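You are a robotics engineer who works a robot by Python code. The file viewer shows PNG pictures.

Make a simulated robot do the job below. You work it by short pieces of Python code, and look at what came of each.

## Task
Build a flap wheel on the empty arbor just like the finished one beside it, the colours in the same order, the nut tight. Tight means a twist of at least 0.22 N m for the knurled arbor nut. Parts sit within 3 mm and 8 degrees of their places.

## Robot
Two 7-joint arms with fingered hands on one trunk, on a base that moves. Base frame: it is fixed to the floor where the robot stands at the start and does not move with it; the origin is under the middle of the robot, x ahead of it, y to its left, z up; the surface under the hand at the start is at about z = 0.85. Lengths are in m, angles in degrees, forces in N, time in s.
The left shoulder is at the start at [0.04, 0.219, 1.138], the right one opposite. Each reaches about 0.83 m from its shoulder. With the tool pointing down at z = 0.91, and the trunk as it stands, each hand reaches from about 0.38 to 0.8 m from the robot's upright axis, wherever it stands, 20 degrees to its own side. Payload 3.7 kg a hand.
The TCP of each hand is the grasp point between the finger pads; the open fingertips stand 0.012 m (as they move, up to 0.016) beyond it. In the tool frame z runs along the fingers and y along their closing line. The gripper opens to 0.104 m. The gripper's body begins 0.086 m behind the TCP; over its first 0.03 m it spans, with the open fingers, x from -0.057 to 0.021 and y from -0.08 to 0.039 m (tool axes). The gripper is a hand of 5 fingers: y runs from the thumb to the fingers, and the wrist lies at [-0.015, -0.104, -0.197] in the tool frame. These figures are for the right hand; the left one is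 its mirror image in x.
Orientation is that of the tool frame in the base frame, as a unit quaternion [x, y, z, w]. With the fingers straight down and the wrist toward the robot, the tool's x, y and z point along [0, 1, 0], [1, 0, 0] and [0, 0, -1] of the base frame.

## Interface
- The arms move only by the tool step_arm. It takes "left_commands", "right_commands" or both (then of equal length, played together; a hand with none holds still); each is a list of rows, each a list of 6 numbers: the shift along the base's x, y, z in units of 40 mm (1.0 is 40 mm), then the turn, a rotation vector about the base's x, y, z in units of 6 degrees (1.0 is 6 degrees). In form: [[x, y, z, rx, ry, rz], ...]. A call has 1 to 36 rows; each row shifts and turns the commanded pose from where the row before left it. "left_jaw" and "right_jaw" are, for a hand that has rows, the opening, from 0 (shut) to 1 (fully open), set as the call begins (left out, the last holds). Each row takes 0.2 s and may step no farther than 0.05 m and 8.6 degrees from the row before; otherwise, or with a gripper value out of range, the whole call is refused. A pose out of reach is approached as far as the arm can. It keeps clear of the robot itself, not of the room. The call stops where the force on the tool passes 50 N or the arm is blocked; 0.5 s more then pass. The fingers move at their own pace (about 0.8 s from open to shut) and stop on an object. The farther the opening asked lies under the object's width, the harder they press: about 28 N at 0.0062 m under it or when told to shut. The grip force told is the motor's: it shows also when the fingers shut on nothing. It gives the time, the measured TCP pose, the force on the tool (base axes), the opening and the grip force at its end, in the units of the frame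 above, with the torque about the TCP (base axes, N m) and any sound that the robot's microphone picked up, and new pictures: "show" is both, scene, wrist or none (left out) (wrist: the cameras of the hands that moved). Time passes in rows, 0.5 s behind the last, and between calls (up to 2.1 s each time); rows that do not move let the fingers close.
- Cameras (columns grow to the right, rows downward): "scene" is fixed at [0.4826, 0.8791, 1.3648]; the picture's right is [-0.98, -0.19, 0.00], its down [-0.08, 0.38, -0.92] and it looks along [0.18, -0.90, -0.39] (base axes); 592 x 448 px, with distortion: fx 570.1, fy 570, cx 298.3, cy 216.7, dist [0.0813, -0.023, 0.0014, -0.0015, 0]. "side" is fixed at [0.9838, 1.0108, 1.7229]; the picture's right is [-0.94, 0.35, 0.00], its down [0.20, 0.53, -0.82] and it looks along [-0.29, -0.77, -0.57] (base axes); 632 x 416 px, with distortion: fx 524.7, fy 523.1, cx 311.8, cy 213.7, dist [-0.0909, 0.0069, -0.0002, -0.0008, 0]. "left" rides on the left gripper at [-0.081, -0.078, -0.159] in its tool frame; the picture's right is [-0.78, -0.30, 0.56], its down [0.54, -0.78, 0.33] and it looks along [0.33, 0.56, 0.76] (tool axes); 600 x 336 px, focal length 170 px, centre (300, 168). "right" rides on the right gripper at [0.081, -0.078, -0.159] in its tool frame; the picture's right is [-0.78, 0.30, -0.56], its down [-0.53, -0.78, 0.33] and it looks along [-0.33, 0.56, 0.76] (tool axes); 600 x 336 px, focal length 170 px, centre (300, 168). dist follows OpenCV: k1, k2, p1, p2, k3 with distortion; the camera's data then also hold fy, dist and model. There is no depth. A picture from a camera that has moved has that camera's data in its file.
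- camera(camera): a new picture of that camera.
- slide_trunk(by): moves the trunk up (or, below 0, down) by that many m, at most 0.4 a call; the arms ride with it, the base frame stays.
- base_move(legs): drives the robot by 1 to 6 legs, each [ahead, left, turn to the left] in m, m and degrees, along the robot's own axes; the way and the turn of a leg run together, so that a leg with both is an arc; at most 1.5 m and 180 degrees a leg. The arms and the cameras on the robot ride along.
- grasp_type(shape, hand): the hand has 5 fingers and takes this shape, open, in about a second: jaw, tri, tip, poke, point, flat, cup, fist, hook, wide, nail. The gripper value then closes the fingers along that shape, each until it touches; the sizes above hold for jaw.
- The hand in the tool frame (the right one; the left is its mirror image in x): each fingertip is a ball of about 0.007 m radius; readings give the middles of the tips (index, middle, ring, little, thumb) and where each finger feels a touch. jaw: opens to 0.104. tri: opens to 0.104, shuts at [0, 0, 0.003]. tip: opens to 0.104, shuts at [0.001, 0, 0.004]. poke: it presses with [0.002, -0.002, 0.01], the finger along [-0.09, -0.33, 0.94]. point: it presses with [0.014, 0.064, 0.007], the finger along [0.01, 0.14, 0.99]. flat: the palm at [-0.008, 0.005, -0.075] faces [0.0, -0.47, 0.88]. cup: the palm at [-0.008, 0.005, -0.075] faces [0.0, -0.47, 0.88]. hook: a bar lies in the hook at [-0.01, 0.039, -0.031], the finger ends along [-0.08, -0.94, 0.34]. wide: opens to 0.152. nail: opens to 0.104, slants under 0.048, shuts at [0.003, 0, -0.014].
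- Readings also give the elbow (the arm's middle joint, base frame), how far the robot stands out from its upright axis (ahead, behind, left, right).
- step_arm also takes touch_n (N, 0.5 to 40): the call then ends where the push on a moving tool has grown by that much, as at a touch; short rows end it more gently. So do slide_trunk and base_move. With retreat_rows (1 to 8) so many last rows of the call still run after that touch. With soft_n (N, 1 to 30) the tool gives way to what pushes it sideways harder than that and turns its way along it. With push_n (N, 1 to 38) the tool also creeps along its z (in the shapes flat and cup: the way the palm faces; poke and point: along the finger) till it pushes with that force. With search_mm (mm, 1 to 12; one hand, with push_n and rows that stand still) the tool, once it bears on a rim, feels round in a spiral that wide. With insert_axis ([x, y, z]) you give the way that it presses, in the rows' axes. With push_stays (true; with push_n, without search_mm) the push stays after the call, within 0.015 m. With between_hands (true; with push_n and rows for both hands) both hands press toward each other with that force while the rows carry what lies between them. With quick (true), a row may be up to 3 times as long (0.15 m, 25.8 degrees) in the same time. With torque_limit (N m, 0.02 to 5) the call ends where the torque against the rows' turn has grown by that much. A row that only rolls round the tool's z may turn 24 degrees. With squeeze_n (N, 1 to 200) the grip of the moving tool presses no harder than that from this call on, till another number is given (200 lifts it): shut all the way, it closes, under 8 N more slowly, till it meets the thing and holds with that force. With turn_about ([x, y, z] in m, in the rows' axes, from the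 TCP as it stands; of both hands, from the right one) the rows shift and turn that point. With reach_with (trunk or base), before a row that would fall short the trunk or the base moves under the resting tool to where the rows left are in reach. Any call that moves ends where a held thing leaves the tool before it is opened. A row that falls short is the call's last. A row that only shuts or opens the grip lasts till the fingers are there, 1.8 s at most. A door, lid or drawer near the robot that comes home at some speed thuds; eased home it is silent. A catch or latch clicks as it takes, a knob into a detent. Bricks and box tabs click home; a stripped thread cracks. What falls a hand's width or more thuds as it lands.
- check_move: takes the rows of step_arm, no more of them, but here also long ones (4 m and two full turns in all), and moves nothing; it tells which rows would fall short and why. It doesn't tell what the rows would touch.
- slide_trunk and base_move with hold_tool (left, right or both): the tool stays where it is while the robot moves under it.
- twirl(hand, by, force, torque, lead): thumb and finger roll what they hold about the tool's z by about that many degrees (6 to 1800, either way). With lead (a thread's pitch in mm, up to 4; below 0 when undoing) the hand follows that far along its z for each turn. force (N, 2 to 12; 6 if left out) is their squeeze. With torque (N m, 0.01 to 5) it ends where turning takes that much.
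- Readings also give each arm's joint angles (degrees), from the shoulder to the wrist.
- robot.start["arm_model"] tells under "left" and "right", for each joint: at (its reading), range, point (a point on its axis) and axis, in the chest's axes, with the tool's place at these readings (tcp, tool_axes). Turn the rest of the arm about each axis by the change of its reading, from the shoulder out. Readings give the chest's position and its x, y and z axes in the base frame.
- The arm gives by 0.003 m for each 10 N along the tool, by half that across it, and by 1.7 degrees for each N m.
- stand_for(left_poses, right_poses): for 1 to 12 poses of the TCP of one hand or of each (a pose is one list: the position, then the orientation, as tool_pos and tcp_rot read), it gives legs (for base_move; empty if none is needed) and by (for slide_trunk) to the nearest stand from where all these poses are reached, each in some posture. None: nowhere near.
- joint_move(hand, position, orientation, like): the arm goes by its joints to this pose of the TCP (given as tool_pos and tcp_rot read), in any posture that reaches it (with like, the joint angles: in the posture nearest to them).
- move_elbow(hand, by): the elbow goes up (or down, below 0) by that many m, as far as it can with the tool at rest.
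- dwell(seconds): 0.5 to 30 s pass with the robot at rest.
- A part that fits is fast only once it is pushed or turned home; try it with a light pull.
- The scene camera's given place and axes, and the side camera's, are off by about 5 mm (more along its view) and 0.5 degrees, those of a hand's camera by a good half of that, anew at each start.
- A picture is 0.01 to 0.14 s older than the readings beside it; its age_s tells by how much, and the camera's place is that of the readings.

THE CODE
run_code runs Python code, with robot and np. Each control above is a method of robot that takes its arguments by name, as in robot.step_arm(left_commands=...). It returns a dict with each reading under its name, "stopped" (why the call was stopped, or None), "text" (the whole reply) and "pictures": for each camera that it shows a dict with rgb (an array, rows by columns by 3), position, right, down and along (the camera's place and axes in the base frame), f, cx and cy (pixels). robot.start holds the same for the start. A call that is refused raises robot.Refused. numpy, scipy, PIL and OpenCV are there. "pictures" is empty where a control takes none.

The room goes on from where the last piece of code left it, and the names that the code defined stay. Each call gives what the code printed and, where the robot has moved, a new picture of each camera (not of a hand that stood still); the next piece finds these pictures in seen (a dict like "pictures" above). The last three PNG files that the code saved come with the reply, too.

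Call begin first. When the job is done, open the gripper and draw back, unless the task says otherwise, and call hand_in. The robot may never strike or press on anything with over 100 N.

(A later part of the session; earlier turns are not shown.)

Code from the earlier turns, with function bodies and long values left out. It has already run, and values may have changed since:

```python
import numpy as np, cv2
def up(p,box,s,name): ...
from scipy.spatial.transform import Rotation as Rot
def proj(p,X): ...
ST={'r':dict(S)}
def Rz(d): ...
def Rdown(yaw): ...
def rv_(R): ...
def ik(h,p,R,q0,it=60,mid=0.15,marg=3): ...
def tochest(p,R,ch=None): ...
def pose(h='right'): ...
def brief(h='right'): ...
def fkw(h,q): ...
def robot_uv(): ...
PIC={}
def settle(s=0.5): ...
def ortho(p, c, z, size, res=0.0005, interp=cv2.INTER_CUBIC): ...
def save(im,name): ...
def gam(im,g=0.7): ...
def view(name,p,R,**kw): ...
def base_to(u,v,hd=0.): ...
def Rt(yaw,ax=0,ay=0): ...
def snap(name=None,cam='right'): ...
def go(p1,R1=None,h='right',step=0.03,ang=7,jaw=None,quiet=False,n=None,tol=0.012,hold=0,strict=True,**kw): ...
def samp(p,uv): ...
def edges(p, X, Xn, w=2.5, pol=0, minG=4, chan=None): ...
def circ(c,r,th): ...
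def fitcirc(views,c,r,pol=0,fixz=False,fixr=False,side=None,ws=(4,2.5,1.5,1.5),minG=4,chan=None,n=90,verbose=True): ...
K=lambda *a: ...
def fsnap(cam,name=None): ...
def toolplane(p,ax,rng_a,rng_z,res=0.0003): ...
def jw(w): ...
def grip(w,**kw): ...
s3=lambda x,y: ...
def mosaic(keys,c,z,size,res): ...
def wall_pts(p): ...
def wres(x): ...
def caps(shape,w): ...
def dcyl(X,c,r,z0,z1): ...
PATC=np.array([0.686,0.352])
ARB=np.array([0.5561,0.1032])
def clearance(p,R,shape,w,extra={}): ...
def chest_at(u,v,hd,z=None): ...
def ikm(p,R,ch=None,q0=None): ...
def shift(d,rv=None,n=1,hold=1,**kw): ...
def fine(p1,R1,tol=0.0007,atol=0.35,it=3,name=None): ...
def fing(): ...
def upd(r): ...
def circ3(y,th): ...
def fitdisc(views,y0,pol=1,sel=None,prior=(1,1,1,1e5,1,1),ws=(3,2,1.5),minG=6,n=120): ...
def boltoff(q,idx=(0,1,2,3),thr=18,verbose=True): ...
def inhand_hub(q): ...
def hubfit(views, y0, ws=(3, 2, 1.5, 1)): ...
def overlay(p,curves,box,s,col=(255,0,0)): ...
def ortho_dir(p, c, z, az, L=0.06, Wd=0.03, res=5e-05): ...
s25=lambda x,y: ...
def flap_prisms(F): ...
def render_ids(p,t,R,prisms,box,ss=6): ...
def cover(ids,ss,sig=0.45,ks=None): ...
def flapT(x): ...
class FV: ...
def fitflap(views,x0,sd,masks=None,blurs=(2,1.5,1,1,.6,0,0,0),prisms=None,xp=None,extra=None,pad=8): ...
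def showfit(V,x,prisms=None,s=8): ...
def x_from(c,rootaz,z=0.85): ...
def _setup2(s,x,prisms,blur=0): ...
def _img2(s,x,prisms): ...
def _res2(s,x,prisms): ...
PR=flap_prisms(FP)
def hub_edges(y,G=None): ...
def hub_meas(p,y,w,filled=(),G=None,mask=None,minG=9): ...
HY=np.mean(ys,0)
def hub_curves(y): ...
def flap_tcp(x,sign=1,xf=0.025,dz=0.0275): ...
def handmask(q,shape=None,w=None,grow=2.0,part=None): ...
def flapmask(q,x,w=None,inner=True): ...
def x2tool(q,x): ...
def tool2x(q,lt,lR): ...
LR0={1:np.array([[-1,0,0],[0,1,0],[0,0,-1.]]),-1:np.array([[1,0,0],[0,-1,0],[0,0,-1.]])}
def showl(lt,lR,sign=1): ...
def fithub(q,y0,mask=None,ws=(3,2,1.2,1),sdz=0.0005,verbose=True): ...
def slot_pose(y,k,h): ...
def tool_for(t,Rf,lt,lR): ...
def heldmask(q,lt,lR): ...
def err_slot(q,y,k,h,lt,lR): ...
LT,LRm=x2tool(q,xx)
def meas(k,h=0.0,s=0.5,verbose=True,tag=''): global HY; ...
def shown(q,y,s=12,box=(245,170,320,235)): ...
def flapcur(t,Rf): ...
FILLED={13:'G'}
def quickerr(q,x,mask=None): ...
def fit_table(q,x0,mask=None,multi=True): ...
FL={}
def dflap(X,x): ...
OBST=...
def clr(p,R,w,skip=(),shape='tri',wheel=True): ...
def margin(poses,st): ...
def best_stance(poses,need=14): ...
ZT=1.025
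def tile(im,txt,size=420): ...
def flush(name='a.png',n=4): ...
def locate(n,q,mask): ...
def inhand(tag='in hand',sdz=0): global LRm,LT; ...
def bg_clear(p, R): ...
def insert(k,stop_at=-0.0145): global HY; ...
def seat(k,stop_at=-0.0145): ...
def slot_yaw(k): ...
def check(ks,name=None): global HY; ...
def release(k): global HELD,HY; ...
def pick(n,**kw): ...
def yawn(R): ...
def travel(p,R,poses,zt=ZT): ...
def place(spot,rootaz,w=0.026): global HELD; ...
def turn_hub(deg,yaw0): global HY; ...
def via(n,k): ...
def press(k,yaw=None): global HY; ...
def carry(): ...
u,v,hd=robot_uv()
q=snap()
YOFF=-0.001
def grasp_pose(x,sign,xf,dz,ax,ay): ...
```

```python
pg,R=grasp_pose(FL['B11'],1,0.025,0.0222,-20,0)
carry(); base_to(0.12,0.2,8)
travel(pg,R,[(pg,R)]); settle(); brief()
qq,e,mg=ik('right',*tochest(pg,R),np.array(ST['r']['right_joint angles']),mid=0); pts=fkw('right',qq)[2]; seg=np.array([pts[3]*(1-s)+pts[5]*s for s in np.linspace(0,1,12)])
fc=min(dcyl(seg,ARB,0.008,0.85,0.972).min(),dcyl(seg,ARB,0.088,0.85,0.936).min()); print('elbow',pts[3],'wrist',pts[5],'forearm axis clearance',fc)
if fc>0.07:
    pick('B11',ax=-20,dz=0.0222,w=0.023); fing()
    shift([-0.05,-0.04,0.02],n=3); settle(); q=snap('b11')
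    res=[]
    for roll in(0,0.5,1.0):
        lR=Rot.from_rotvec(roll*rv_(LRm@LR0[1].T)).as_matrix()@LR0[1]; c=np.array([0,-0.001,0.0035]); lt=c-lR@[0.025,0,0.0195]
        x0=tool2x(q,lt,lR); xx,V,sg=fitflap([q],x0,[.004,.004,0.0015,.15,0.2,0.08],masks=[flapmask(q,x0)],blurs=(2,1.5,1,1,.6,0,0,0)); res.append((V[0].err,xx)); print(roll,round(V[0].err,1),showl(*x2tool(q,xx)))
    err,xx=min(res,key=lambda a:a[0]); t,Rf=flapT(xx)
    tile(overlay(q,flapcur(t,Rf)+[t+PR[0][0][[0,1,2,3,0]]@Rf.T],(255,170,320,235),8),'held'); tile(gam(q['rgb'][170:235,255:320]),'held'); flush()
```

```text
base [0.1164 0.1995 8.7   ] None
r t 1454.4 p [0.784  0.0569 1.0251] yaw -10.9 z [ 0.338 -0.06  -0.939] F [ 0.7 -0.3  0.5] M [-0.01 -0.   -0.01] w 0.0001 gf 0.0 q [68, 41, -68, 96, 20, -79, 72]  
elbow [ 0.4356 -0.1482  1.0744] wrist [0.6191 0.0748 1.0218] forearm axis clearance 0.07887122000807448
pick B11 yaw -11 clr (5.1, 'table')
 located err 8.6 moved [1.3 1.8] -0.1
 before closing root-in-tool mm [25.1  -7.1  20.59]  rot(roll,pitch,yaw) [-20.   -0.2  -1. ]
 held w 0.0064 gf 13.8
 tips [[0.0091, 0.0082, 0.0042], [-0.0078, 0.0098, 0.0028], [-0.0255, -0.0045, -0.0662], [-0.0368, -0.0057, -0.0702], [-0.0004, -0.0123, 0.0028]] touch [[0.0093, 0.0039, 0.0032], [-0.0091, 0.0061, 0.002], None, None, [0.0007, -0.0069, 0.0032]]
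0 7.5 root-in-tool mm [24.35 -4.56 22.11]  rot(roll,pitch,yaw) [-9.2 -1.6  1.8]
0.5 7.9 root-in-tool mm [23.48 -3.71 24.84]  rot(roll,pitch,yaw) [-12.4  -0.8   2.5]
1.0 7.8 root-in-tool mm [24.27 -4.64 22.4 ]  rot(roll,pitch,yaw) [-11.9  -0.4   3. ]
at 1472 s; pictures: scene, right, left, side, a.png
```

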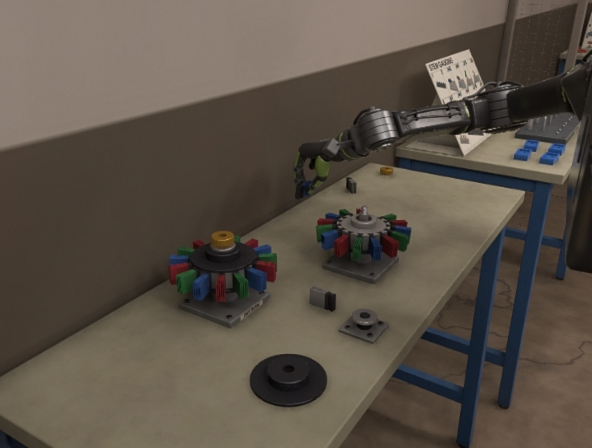

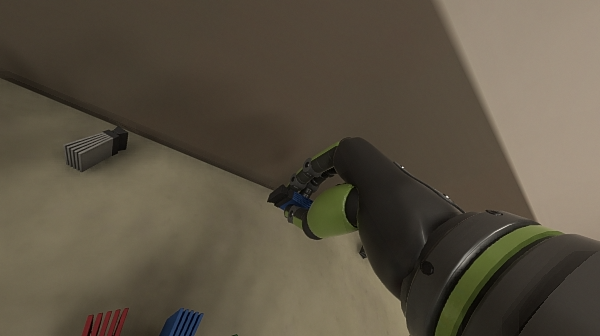

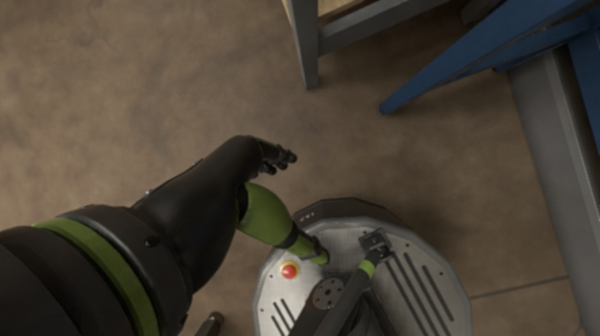

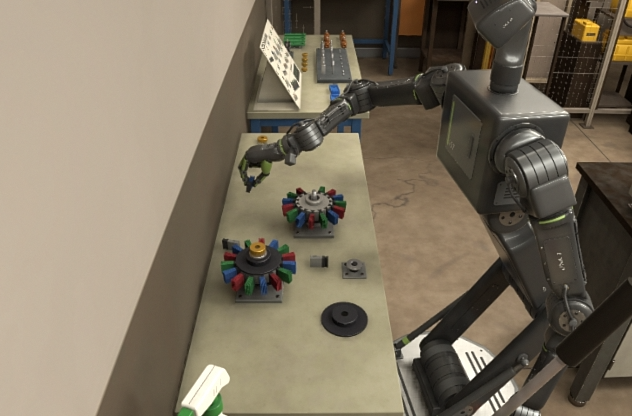

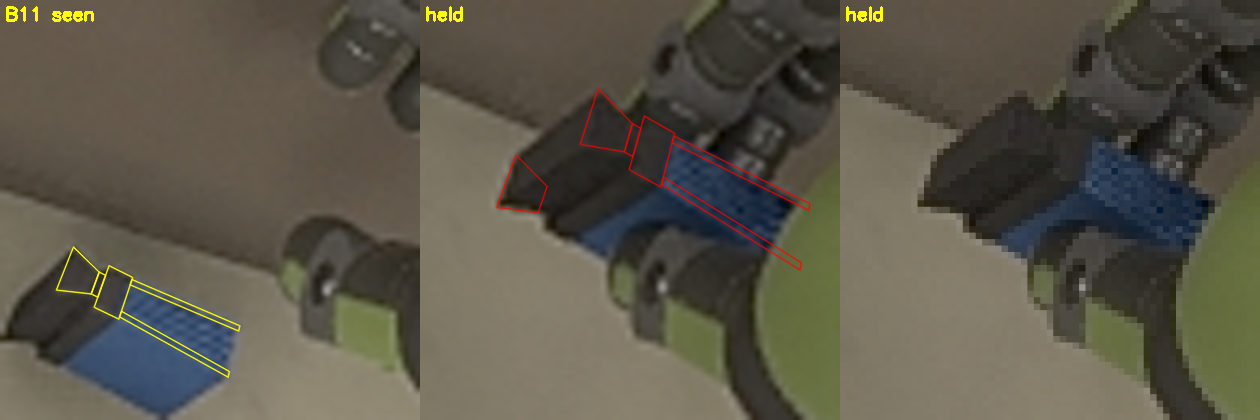

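```python
LT,LRm=x2tool(q,xx)
go(np.r_[pose()[0][:2],ZT],quiet=True); go([0.58,-0.12,ZT],Rdown(30),quiet=True); go([0.58,-0.12,0.95],Rdown(30),quiet=True)
inhand(sdz=0.001); inhand(sdz=0.001)
place((0.55,-0.09),120); pick('B11'); insert(2); flush()
print(FILLED,FL.keys())
```

```text
in hand root-in-tool mm [24.18 -3.14 22.24]  rot(roll,pitch,yaw) [-8.3 -1.1 -0.7] err 8.1
  in hand root-in-tool mm [23.77 -3.19 22.94]  rot(roll,pitch,yaw) [-8.2 -0.8  0.3] err 9.1
place B11 yaw 30 (9.0, 'table')
 down False [ 1.   0.1 -1.1] [-0.1996  0.2453 -0.4   ]
 down True [ 1.4  1.  -0.4] [ 0.0478 -0.4095  0.2   ]
 stands at [ 0.5387 -0.0697] root az 121.3 err 9.1
pick B11 yaw 31 clr (16.5, 'table')
 located err 8.7 moved [-0.1 -0.4] 0.2
 before closing root-in-tool mm [24.63 -1.17 26.95]  rot(roll,pitch,yaw) [-0.1 -0.1 -0.5]
 held w 0.0066 gf 14.0
base [  0.0698   0.1959 -12.1   ] None
  in hand root-in-tool mm [23.68 -3.42 26.95]  rot(roll,pitch,yaw) [-0.1 -1.   3.3] err 8.0
 high e(r,t,z) [ 0.52  0.99 11.98] rot [ 0.2 -0.   0.2] ph 229.13 n186 0.10 F [ 0.4 -0.4 -0.4]
  try 0 after 6 steps e [-0.47  0.16  1.59] [ 0.3 -0.   0.2]
   probe free e(r,t,z) [-0.21 -0.68 -1.98] rot [ 0.2 -0.   0.2] ph 229.21 n178 0.09 F [-0.2 -0.2 -1. ]
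   deep free e(r,t,z) [  0.42  -0.43 -16.16] rot [ 0.3 -0.   0.2] ph 229.12 n165 0.09 F [ 0.6 -1.1  0.2]
 press 2 touch tip(r,t,z) [4.6 0.2 1.7] touch [[-0.0011, 0.0035, 0.01], None, None, None, None] ph 229.2
  hub [0.5565 0.1033 0.9346] phase 228.99 n 192 mad 0.09
{13: 'G', 14: 'B', 1: 'G', 0: 'R', 11: 'B', 12: 'R', 10: 'G', 9: 'R', 8: 'B', 7: 'G', 6: 'R', 3: 'R', 5: 'B', 4: 'G', 2: 'B'} dict_keys(['X1', 'X2', 'X3'])
at 1549 s; pictures: scene, right, left, side, a.png
```

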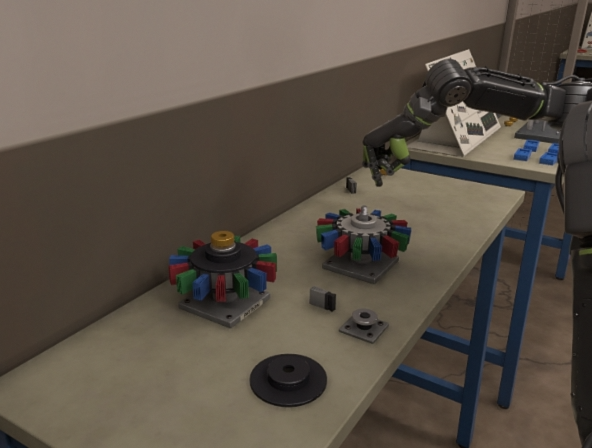

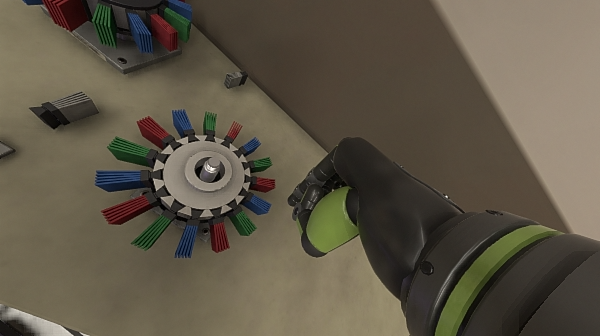

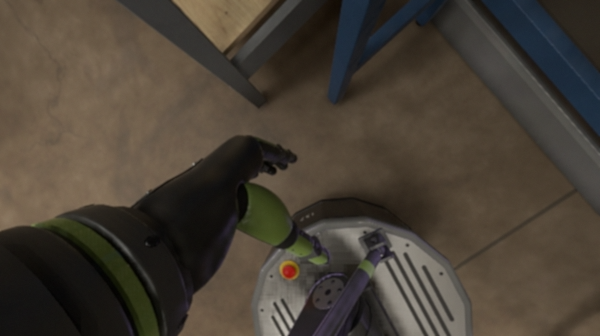

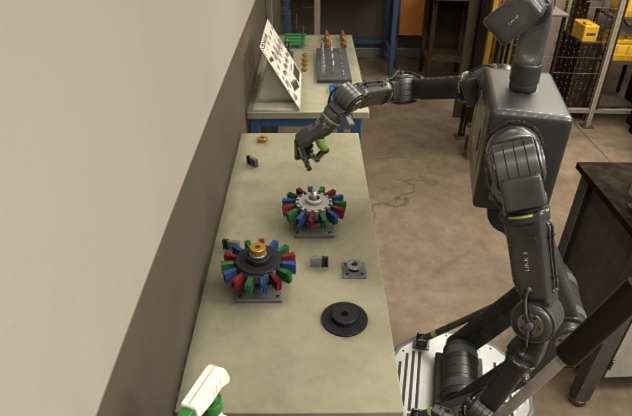

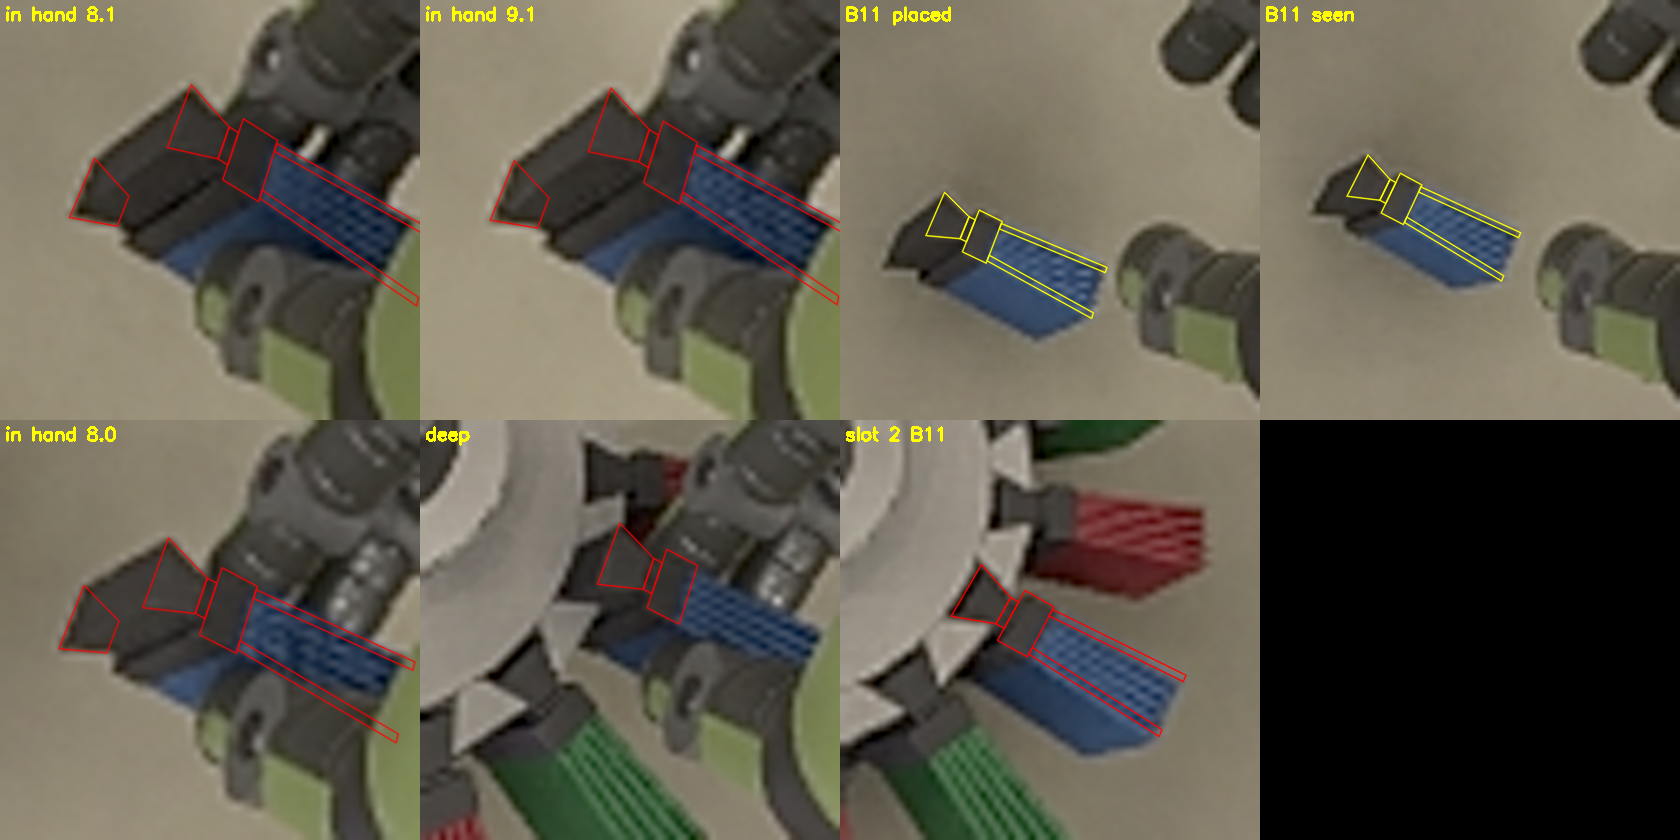

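```python
carry(); base_to(0.10,0.24,0)
turn_hub(-33,65)
qa=view('v1',np.r_[ARB,1.02]-Rdown(25)[:,0]*0.10+Rdown(25)[:,1]*0.04,Rdown(25))
y,_=fithub(qa,HY,handmask(qa,'tri',0.06,3)); HY=np.r_[0.7*HY[:3]+0.3*y[:3],y[3]]
A=gam(ortho(qa,HY,0.934,0.2,0.00025)); B=gam(ortho(PIC['p1'],PATC,0.934,0.2,0.00025))
save(np.hstack([A,B]),'a.png')
```

```text
base [ 0.1006  0.2417 -0.3   ] None
r t 1562.8 p [0.5549 0.1032 0.9501] yaw 64.7 z [-0.    -0.008 -1.   ] F [-0.6  0.2  0.4] M [0.02 0.02 0.03] w 0.061 gf 0.1 q [59, 51, -63, 108, 81, -62, -15]  
 tips [[0.0086, 0.0372, 0.004], [-0.009, 0.0367, 0.0038], [-0.0245, -0.0074, -0.0551], [-0.0356, -0.009, -0.0615], [-0.001, -0.0386, 0.0031]] touch None
r t 1565.0 p [0.5549 0.1036 0.9501] yaw 64.7 z [-0.    -0.006 -1.   ] F [-0.   0.4  0.1] M [ 0.04 -0.02  0.02] w 0.0405 gf 10.4 q [59, 51, -63, 108, 81, -62, -15]  
 tips [[0.0089, 0.0276, 0.0038], [-0.0081, 0.0274, 0.0042], [-0.0244, -0.0058, -0.0651], [-0.0367, -0.0078, -0.0706], [0.0005, -0.0296, 0.0032]] touch [[0.0066, 0.0212, 0.0036], [-0.0075, 0.0227, 0.0035], None, None, [-0.0011, -0.0239, 0.003]]
r t 1567.1 p [0.5562 0.1041 0.952 ] yaw 31.9 z [-0.001 -0.002 -1.   ] F [0.3 1.7 4.5] M [-0.02  0.07  0.15] w 0.0336 gf 5.1 q [56, 51, -64, 120, 52, -68, 33]  
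 tips [[0.0093, 0.0223, 0.0046], [-0.0075, 0.0253, 0.0043], [-0.0247, -0.005, -0.065], [-0.0371, -0.0066, -0.07], [-0.0015, -0.0249, 0.0033]] touch [[0.0078, 0.02, 0.0056], [-0.0078, 0.0229, 0.0055], None, None, [-0.0028, -0.0232, 0.0036]]
phase 184.03905799267332 (197, 0.07643977465109984) []
r t 1572.5 p [0.6349 0.0282 1.0211] yaw 24.9 z [ 0.002 -0.001 -1.   ] F [ 0.  -0.1  0.9] M [ 0.    0.   -0.02] w 0.0597 gf 0.0 q [66, 53, -58, 104, 66, -71, 22]  
  hub [0.5568 0.1018 0.9337] phase 183.95 n 195 mad 0.09
at 1572 s; pictures: scene, right, left, side, b.png, a.png
```

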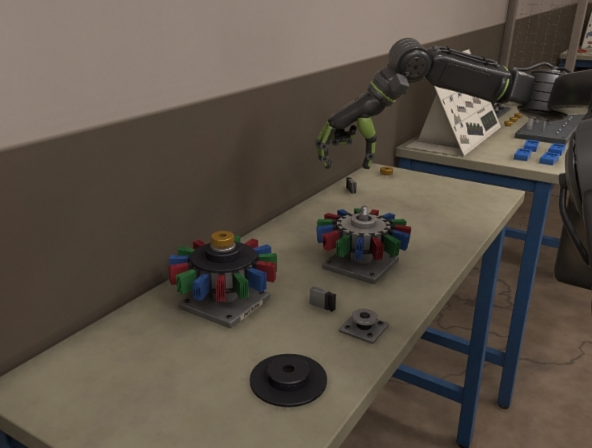

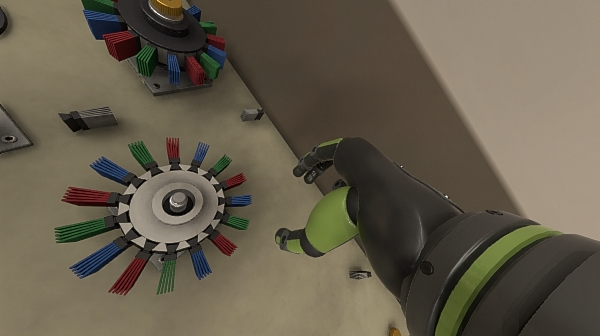

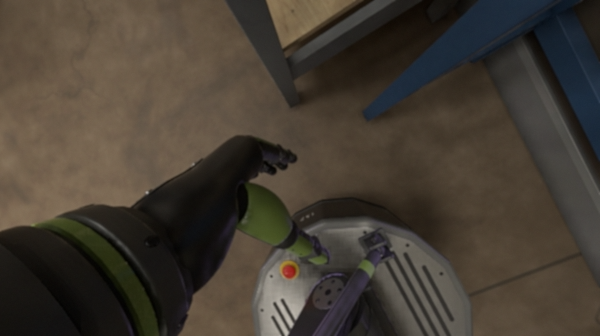

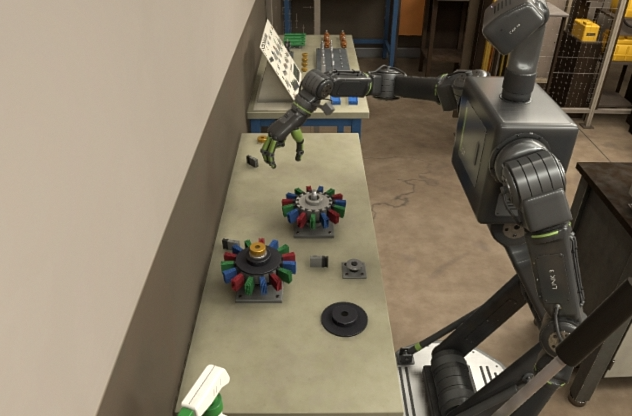

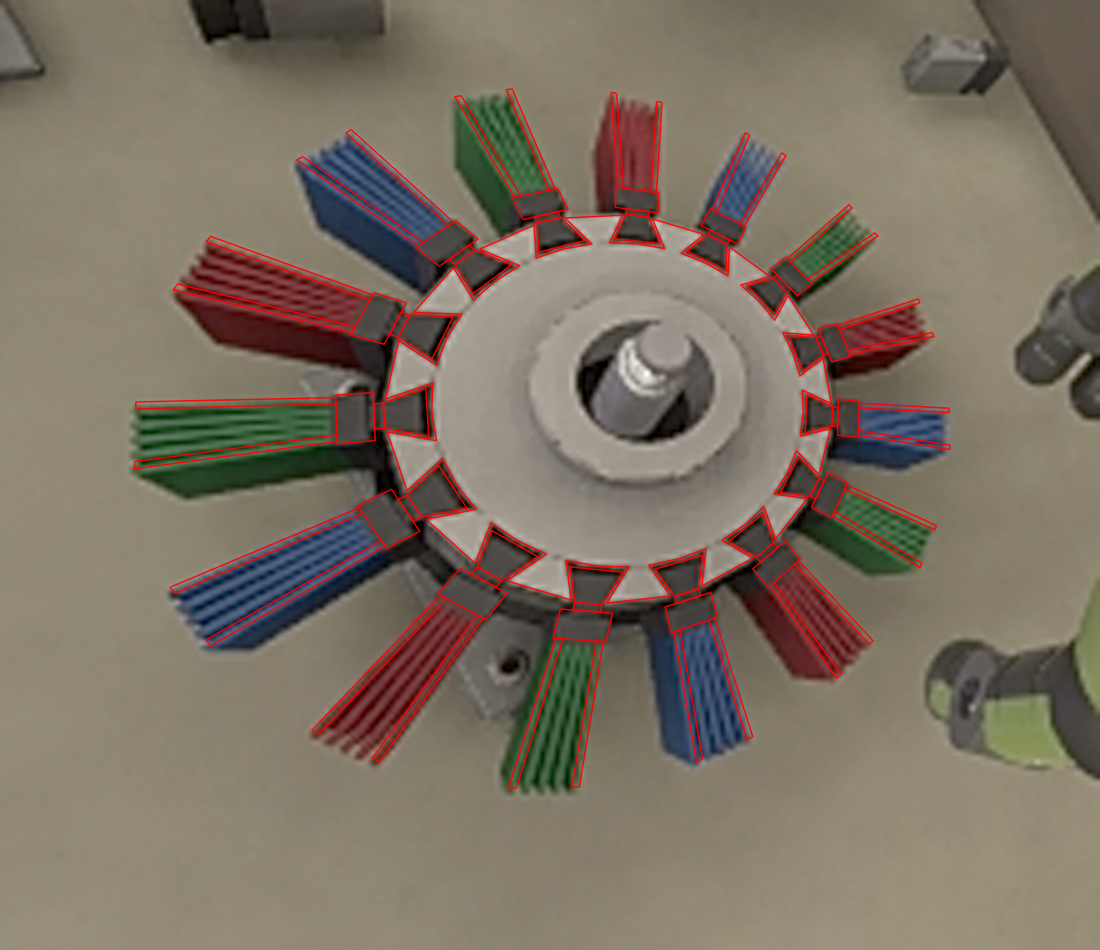

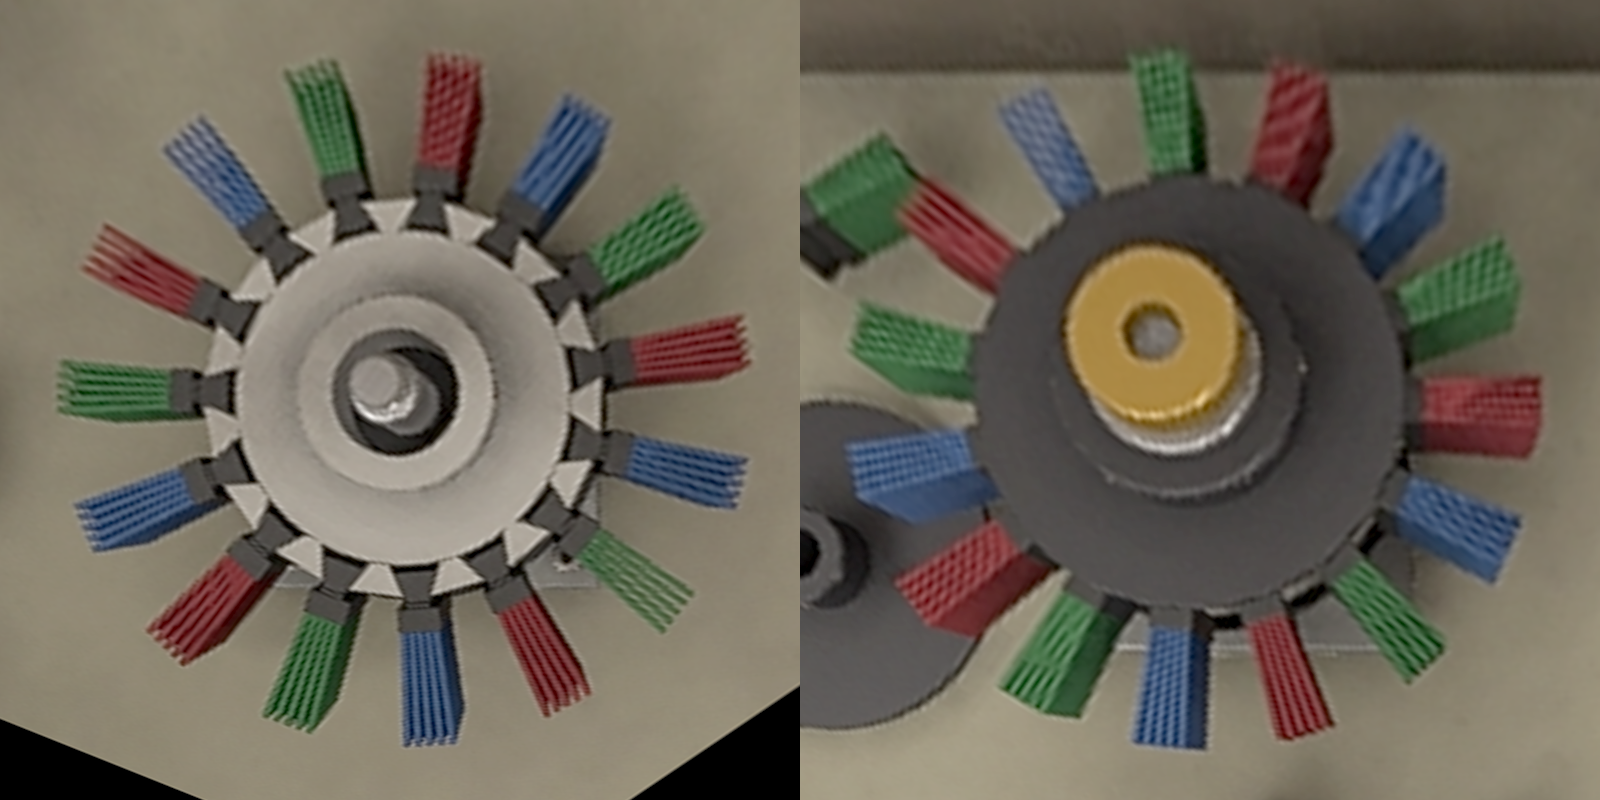

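```python
import inspect
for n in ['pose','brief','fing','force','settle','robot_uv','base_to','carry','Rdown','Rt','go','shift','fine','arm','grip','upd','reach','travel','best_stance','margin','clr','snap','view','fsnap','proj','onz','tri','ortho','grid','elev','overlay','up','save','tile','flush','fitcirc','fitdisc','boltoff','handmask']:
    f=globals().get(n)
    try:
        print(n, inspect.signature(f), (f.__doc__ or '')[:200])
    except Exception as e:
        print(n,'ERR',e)
print(OBST if 'OBST' in globals() else None)
print(list(PIC.keys()))
brief()
```

```text
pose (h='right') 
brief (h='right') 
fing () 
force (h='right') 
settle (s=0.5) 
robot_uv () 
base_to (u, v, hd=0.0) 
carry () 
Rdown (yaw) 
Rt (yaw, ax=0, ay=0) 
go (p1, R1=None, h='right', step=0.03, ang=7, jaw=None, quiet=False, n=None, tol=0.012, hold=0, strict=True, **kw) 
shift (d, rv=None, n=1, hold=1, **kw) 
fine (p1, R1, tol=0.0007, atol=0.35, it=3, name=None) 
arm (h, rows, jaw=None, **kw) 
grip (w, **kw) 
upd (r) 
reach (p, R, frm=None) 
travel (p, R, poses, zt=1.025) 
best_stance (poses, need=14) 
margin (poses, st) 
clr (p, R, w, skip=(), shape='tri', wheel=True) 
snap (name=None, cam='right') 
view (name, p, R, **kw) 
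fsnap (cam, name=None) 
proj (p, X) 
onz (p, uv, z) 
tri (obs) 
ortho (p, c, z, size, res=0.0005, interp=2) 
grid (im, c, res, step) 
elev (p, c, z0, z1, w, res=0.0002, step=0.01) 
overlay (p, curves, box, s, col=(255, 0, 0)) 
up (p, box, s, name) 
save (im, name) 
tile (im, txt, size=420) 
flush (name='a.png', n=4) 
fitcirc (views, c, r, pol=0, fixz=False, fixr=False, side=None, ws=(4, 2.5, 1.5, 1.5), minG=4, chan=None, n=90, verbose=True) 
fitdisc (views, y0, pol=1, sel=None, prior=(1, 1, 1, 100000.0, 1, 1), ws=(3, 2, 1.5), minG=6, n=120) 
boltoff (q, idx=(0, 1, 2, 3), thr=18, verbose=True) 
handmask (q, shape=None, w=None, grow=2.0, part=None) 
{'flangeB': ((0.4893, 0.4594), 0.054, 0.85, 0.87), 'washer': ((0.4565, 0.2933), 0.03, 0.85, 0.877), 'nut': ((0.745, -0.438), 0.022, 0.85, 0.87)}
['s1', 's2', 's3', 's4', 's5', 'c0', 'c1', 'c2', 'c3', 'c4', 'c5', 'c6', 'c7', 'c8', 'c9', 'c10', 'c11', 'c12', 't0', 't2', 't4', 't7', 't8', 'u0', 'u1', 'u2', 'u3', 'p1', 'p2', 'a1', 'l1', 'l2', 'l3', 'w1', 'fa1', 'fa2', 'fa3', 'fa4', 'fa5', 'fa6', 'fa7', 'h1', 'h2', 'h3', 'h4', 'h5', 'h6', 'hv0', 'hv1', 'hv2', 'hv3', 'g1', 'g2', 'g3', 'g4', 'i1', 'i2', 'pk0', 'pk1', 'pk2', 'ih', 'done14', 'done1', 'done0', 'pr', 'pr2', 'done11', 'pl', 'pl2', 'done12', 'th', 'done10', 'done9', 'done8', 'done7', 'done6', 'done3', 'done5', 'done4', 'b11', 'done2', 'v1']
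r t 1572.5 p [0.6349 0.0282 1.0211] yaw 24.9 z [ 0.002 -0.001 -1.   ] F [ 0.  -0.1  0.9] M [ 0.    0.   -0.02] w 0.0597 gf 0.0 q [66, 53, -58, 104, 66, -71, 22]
at 1572 s; pictures: none, as the robot has not moved
```

```python
s=fsnap('scene','sc_a'); d=fsnap('side','sd_a')
up(s,(0,0,592,448),2.5,'a.png'); up(d,(0,0,632,416),2.5,'b.png')
up(PIC['l3'],(0,0,600,336),2.6,'c.png')
```

```text
at 1572 s; pictures: a.png, b.png, c.png
```

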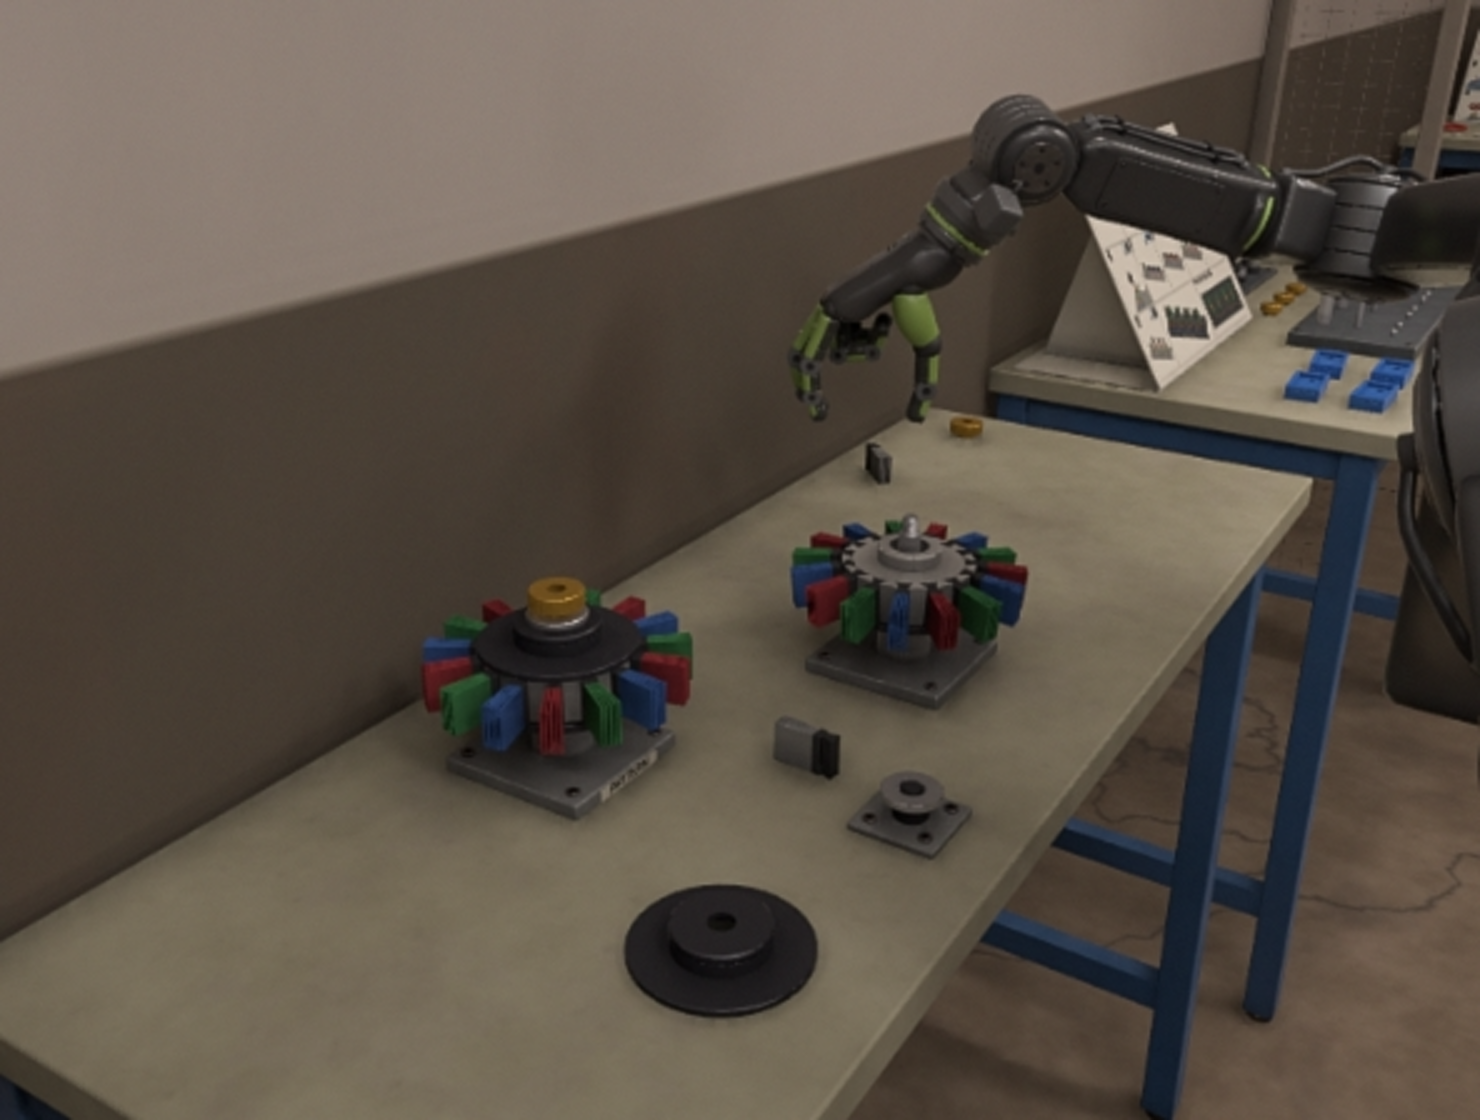

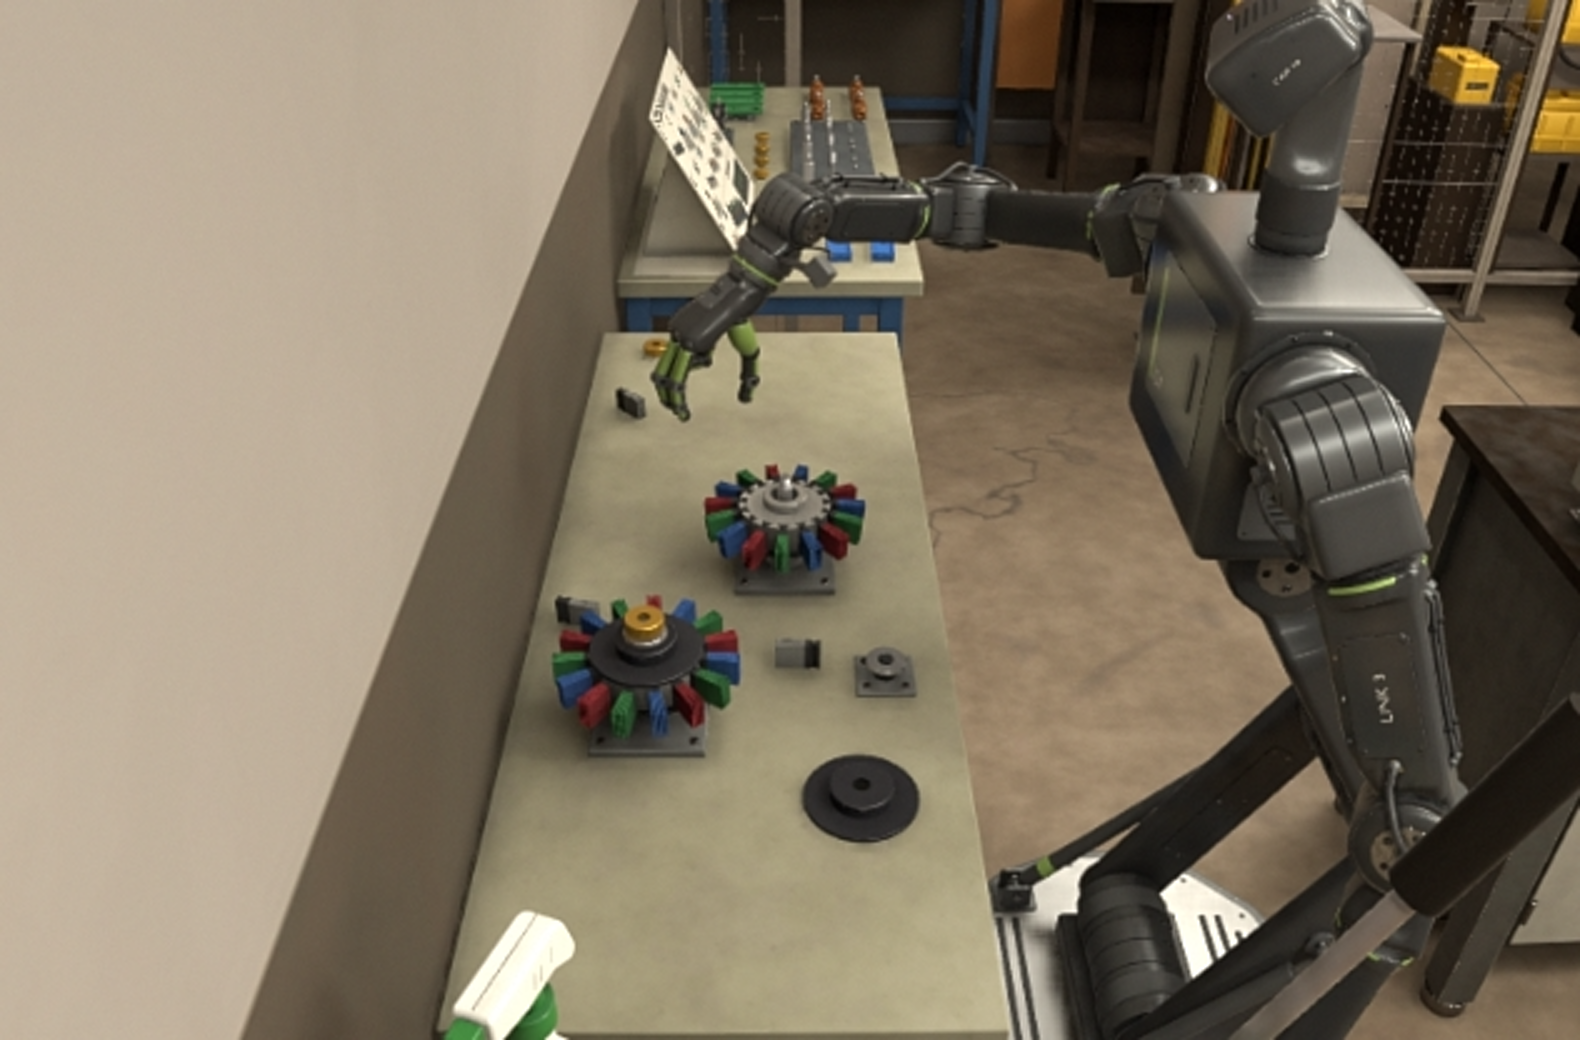

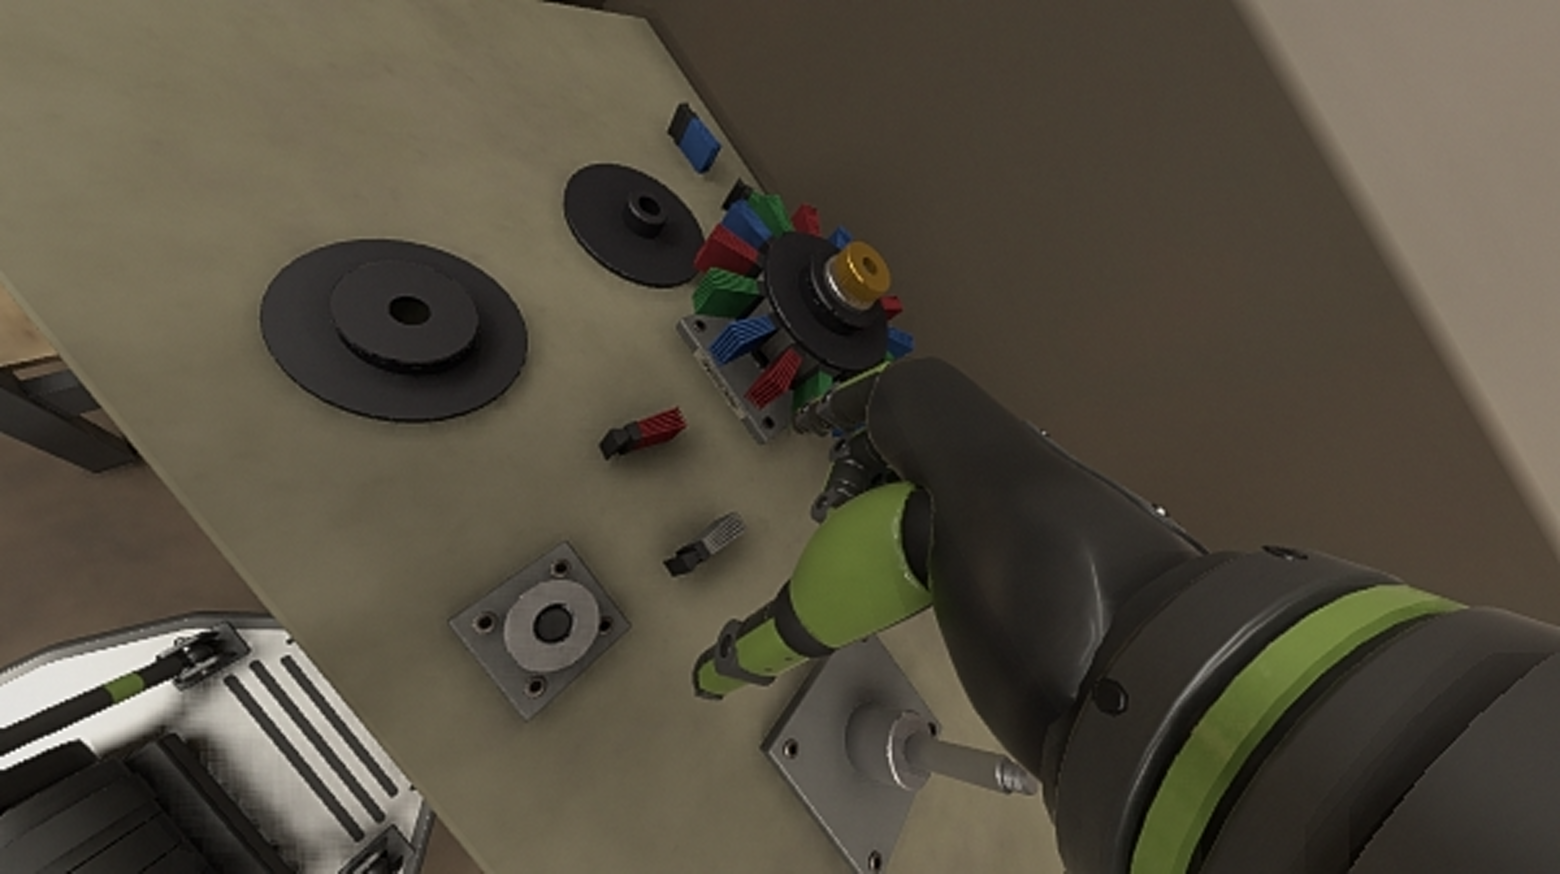

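```python
FB=np.array([0.4893,0.4594]); WS=np.array([0.4565,0.2933]); ARB=np.array(ARB[:2])
print(robot_uv())
for st in [(0.10,0.24,0),(0.10,0.265,10),(0.11,0.265,15),(0.125,0.265,25),(0.10,0.28,15),(0.10,0.28,20)]:
    out=[]
    for yaw in (30,45,60,75,90):
        a=margin([(np.r_[FB,0.87],Rdown(yaw)),(np.r_[FB,1.02],Rdown(yaw))],st)
        b=margin([(np.r_[ARB,0.955],Rdown(yaw)),(np.r_[ARB,1.02],Rdown(yaw))],st)
        out.append((yaw,np.round(a,0),np.round(b,0)))
    print(st,out)
```

```text
[ 0.1005  0.2417 -0.3   ]
(0.1, 0.24, 0) [(30, np.float64(12.0), np.float64(23.0)), (45, np.float64(15.0), np.float64(27.0)), (60, np.float64(18.0), np.float64(33.0)), (75, np.float64(18.0), np.float64(40.0)), (90, np.float64(17.0), np.float64(41.0))]
(0.1, 0.265, 10) [(30, np.float64(26.0), np.float64(15.0)), (45, np.float64(30.0), np.float64(19.0)), (60, np.float64(33.0), np.float64(25.0)), (75, np.float64(35.0), np.float64(31.0)), (90, np.float64(34.0), np.float64(38.0))]
(0.11, 0.265, 15) [(30, np.float64(27.0), np.float64(9.0)), (45, np.float64(34.0), np.float64(14.0)), (60, np.float64(35.0), np.float64(19.0)), (75, np.float64(38.0), np.float64(25.0)), (90, np.float64(41.0), np.float64(32.0))]
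(0.125, 0.265, 25) [(30, np.float64(23.0), np.int64(-99)), (45, np.float64(24.0), np.float64(4.0)), (60, np.float64(24.0), np.float64(10.0)), (75, np.float64(27.0), np.float64(16.0)), (90, np.float64(31.0), np.float64(22.0))]
(0.1, 0.28, 15) [(30, np.float64(27.0), np.float64(11.0)), (45, np.float64(32.0), np.float64(16.0)), (60, np.float64(34.0), np.float64(22.0)), (75, np.float64(37.0), np.float64(28.0)), (90, np.float64(42.0), np.float64(35.0))]
(0.1, 0.28, 20) [(30, np.float64(25.0), np.float64(8.0)), (45, np.float64(28.0), np.float64(13.0)), (60, np.float64(29.0), np.float64(19.0)), (75, np.float64(32.0), np.float64(25.0)), (90, np.float64(37.0), np.float64(31.0))]
at 1572 s; pictures: none, as the robot has not moved
```

```python
base_to(0.10,0.265,10); print(robot_uv()); brief()
grip(0.075,squeeze_n=22)
R=Rdown(60)
go(np.r_[ARB,1.025],R)
qa=fine(np.r_[ARB,1.0],R,name='ar0')
go(np.r_[ARB,1.025],R)
go(np.r_[FB,1.025],R)
go(np.r_[FB,0.93],R)
qf=fine(np.r_[FB,0.92],R,name='fb0')
up(qa,(0,0,600,336),2.6,'a.png'); up(qf,(0,0,600,336),2.6,'b.png')
```

```text
base [ 0.1008  0.2691 10.2   ] None
[ 0.1008  0.2691 10.2   ]
r t 1574.1 p [0.6642 0.1509 1.0208] yaw 35.3 z [ 0.001  0.002 -1.   ] F [-0.2 -0.3 -0.5] M [-0.01 -0.    0.  ] w 0.0597 gf 0.1 q [66, 53, -58, 104, 66, -71, 22]  
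r t 1576.5 p [0.5537 0.1039 1.0252] yaw 60.0 z [ 0.006 -0.    -1.   ] F [ 0.6  0.3 -0.2] M [0.02 0.01 0.02] w 0.0731 gf 0.0 q [58, 73, -52, 121, 89, -64, -6]  
Traceback (most recent call last):
  File "code92", line 5, in <module>
    qa=fine(np.r_[ARB,1.0],R,name='ar0')
  File "code40", line 10, in fine
    if np.linalg.norm(d)>0.015 or np.linalg.norm(rv)>6: raise Halt('fine: far %s %s'%(d,rv))
                                                        ^^^^^^^^^^^^^^^^^^^^^^^^^^^^^^^^^^^^
Halt: fine: far [ 0.0026  0.0002 -0.0256] [0.0647 0.1858 0.0852]
at 1577 s; pictures: scene, right, left, side
```

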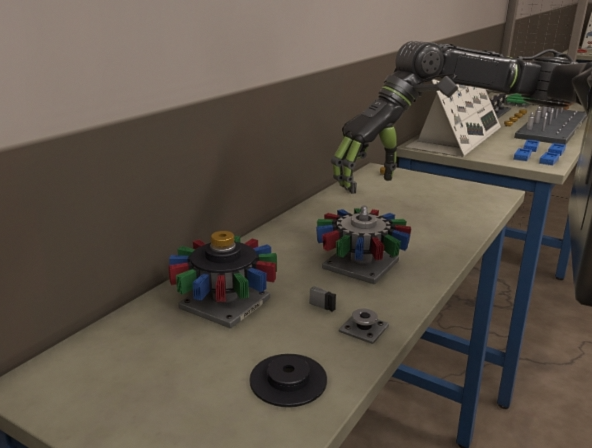

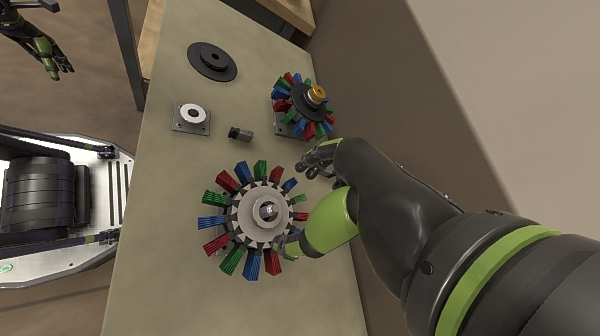

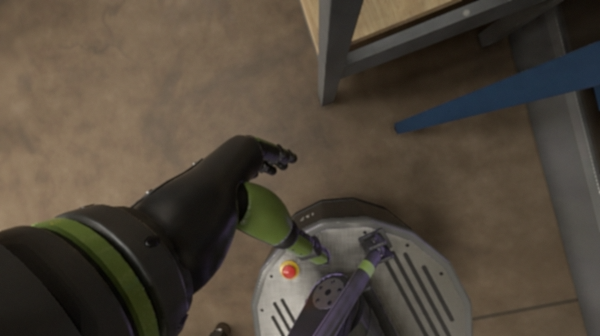

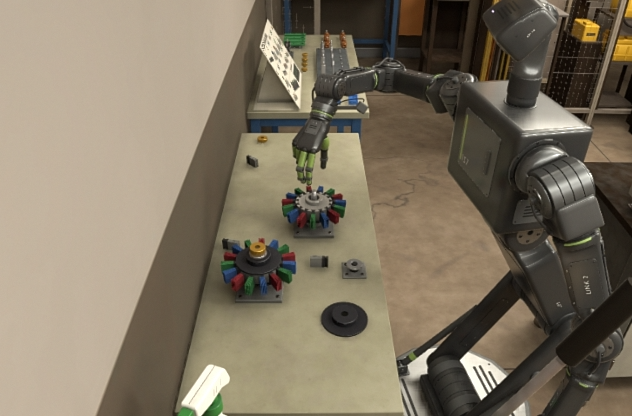

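```python
R=Rdown(60)
go(np.r_[ARB,0.995],R)
qa=fine(np.r_[ARB,0.995],R,name='ar0')
go(np.r_[ARB,1.025],R)
go(np.r_[FB,1.025],R)
go(np.r_[FB,0.92],R)
qf=fine(np.r_[FB,0.92],R,name='fb0')
def circ(c,z,r,n=72):
    t=np.linspace(0,2*np.pi,n); return np.c_[c[0]+r*np.cos(t),c[1]+r*np.sin(t),np.full(n,z)]
uv=proj(qa,np.r_[ARB,0.95]); print(uv)
u0,v0=np.ravel(uv)[:2]
im=overlay(qa,[circ(ARB,0.946,0.0235),circ(ARB,0.958,0.008),circ(ARB,0.971,0.006),circ(ARB,0.934,0.045)],(int(u0-90),int(v0-80),int(u0+90),int(v0+80)),7)
save(im,'a.png')
u0,v0=np.ravel(proj(qf,np.r_[FB,0.86]))[:2]
im=overlay(qf,[circ(FB,0.869,0.0285),circ(FB,0.869,0.0085),circ(FB,0.856,0.0535)],(int(u0-90),int(v0-80),int(u0+90),int(v0+80)),7)
save(im,'b.png')
```

```text
r t 1578.0 p [0.5557 0.103  0.9982] yaw 59.9 z [ 0.004 -0.    -1.   ] F [-0.2 -0.2  0.2] M [-0.01 -0.    0.01] w 0.0731 gf 0.0 q [55, 72, -54, 120, 86, -60, -7]  
r t 1582.7 p [0.5562 0.1025 1.0244] yaw 59.9 z [ 0.006 -0.    -1.   ] F [ 0.5  0.3 -0.4] M [0.01 0.   0.  ] w 0.0731 gf 0.1 q [58, 72, -52, 120, 89, -64, -6]  
r t 1585.9 p [0.4922 0.4632 1.0249] yaw 60.1 z [-0.008 -0.001 -1.   ] F [-0.5 -0.5  0.3] M [-0.03  0.02 -0.02] w 0.0731 gf 0.0 q [73, 8, -71, 103, 54, -80, 38]  
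r t 1587.8 p [0.4901 0.4565 0.9221] yaw 60.3 z [-0.004  0.004 -1.   ] F [-1.2  1.  -0.5] M [-0.05 -0.02 -0.03] w 0.0731 gf 0.1 q [62, 11, -78, 102, 42, -70, 38]  
[[278.2665 206.474 ]]
at 1592 s; pictures: scene, right, side, a.png, b.png
```

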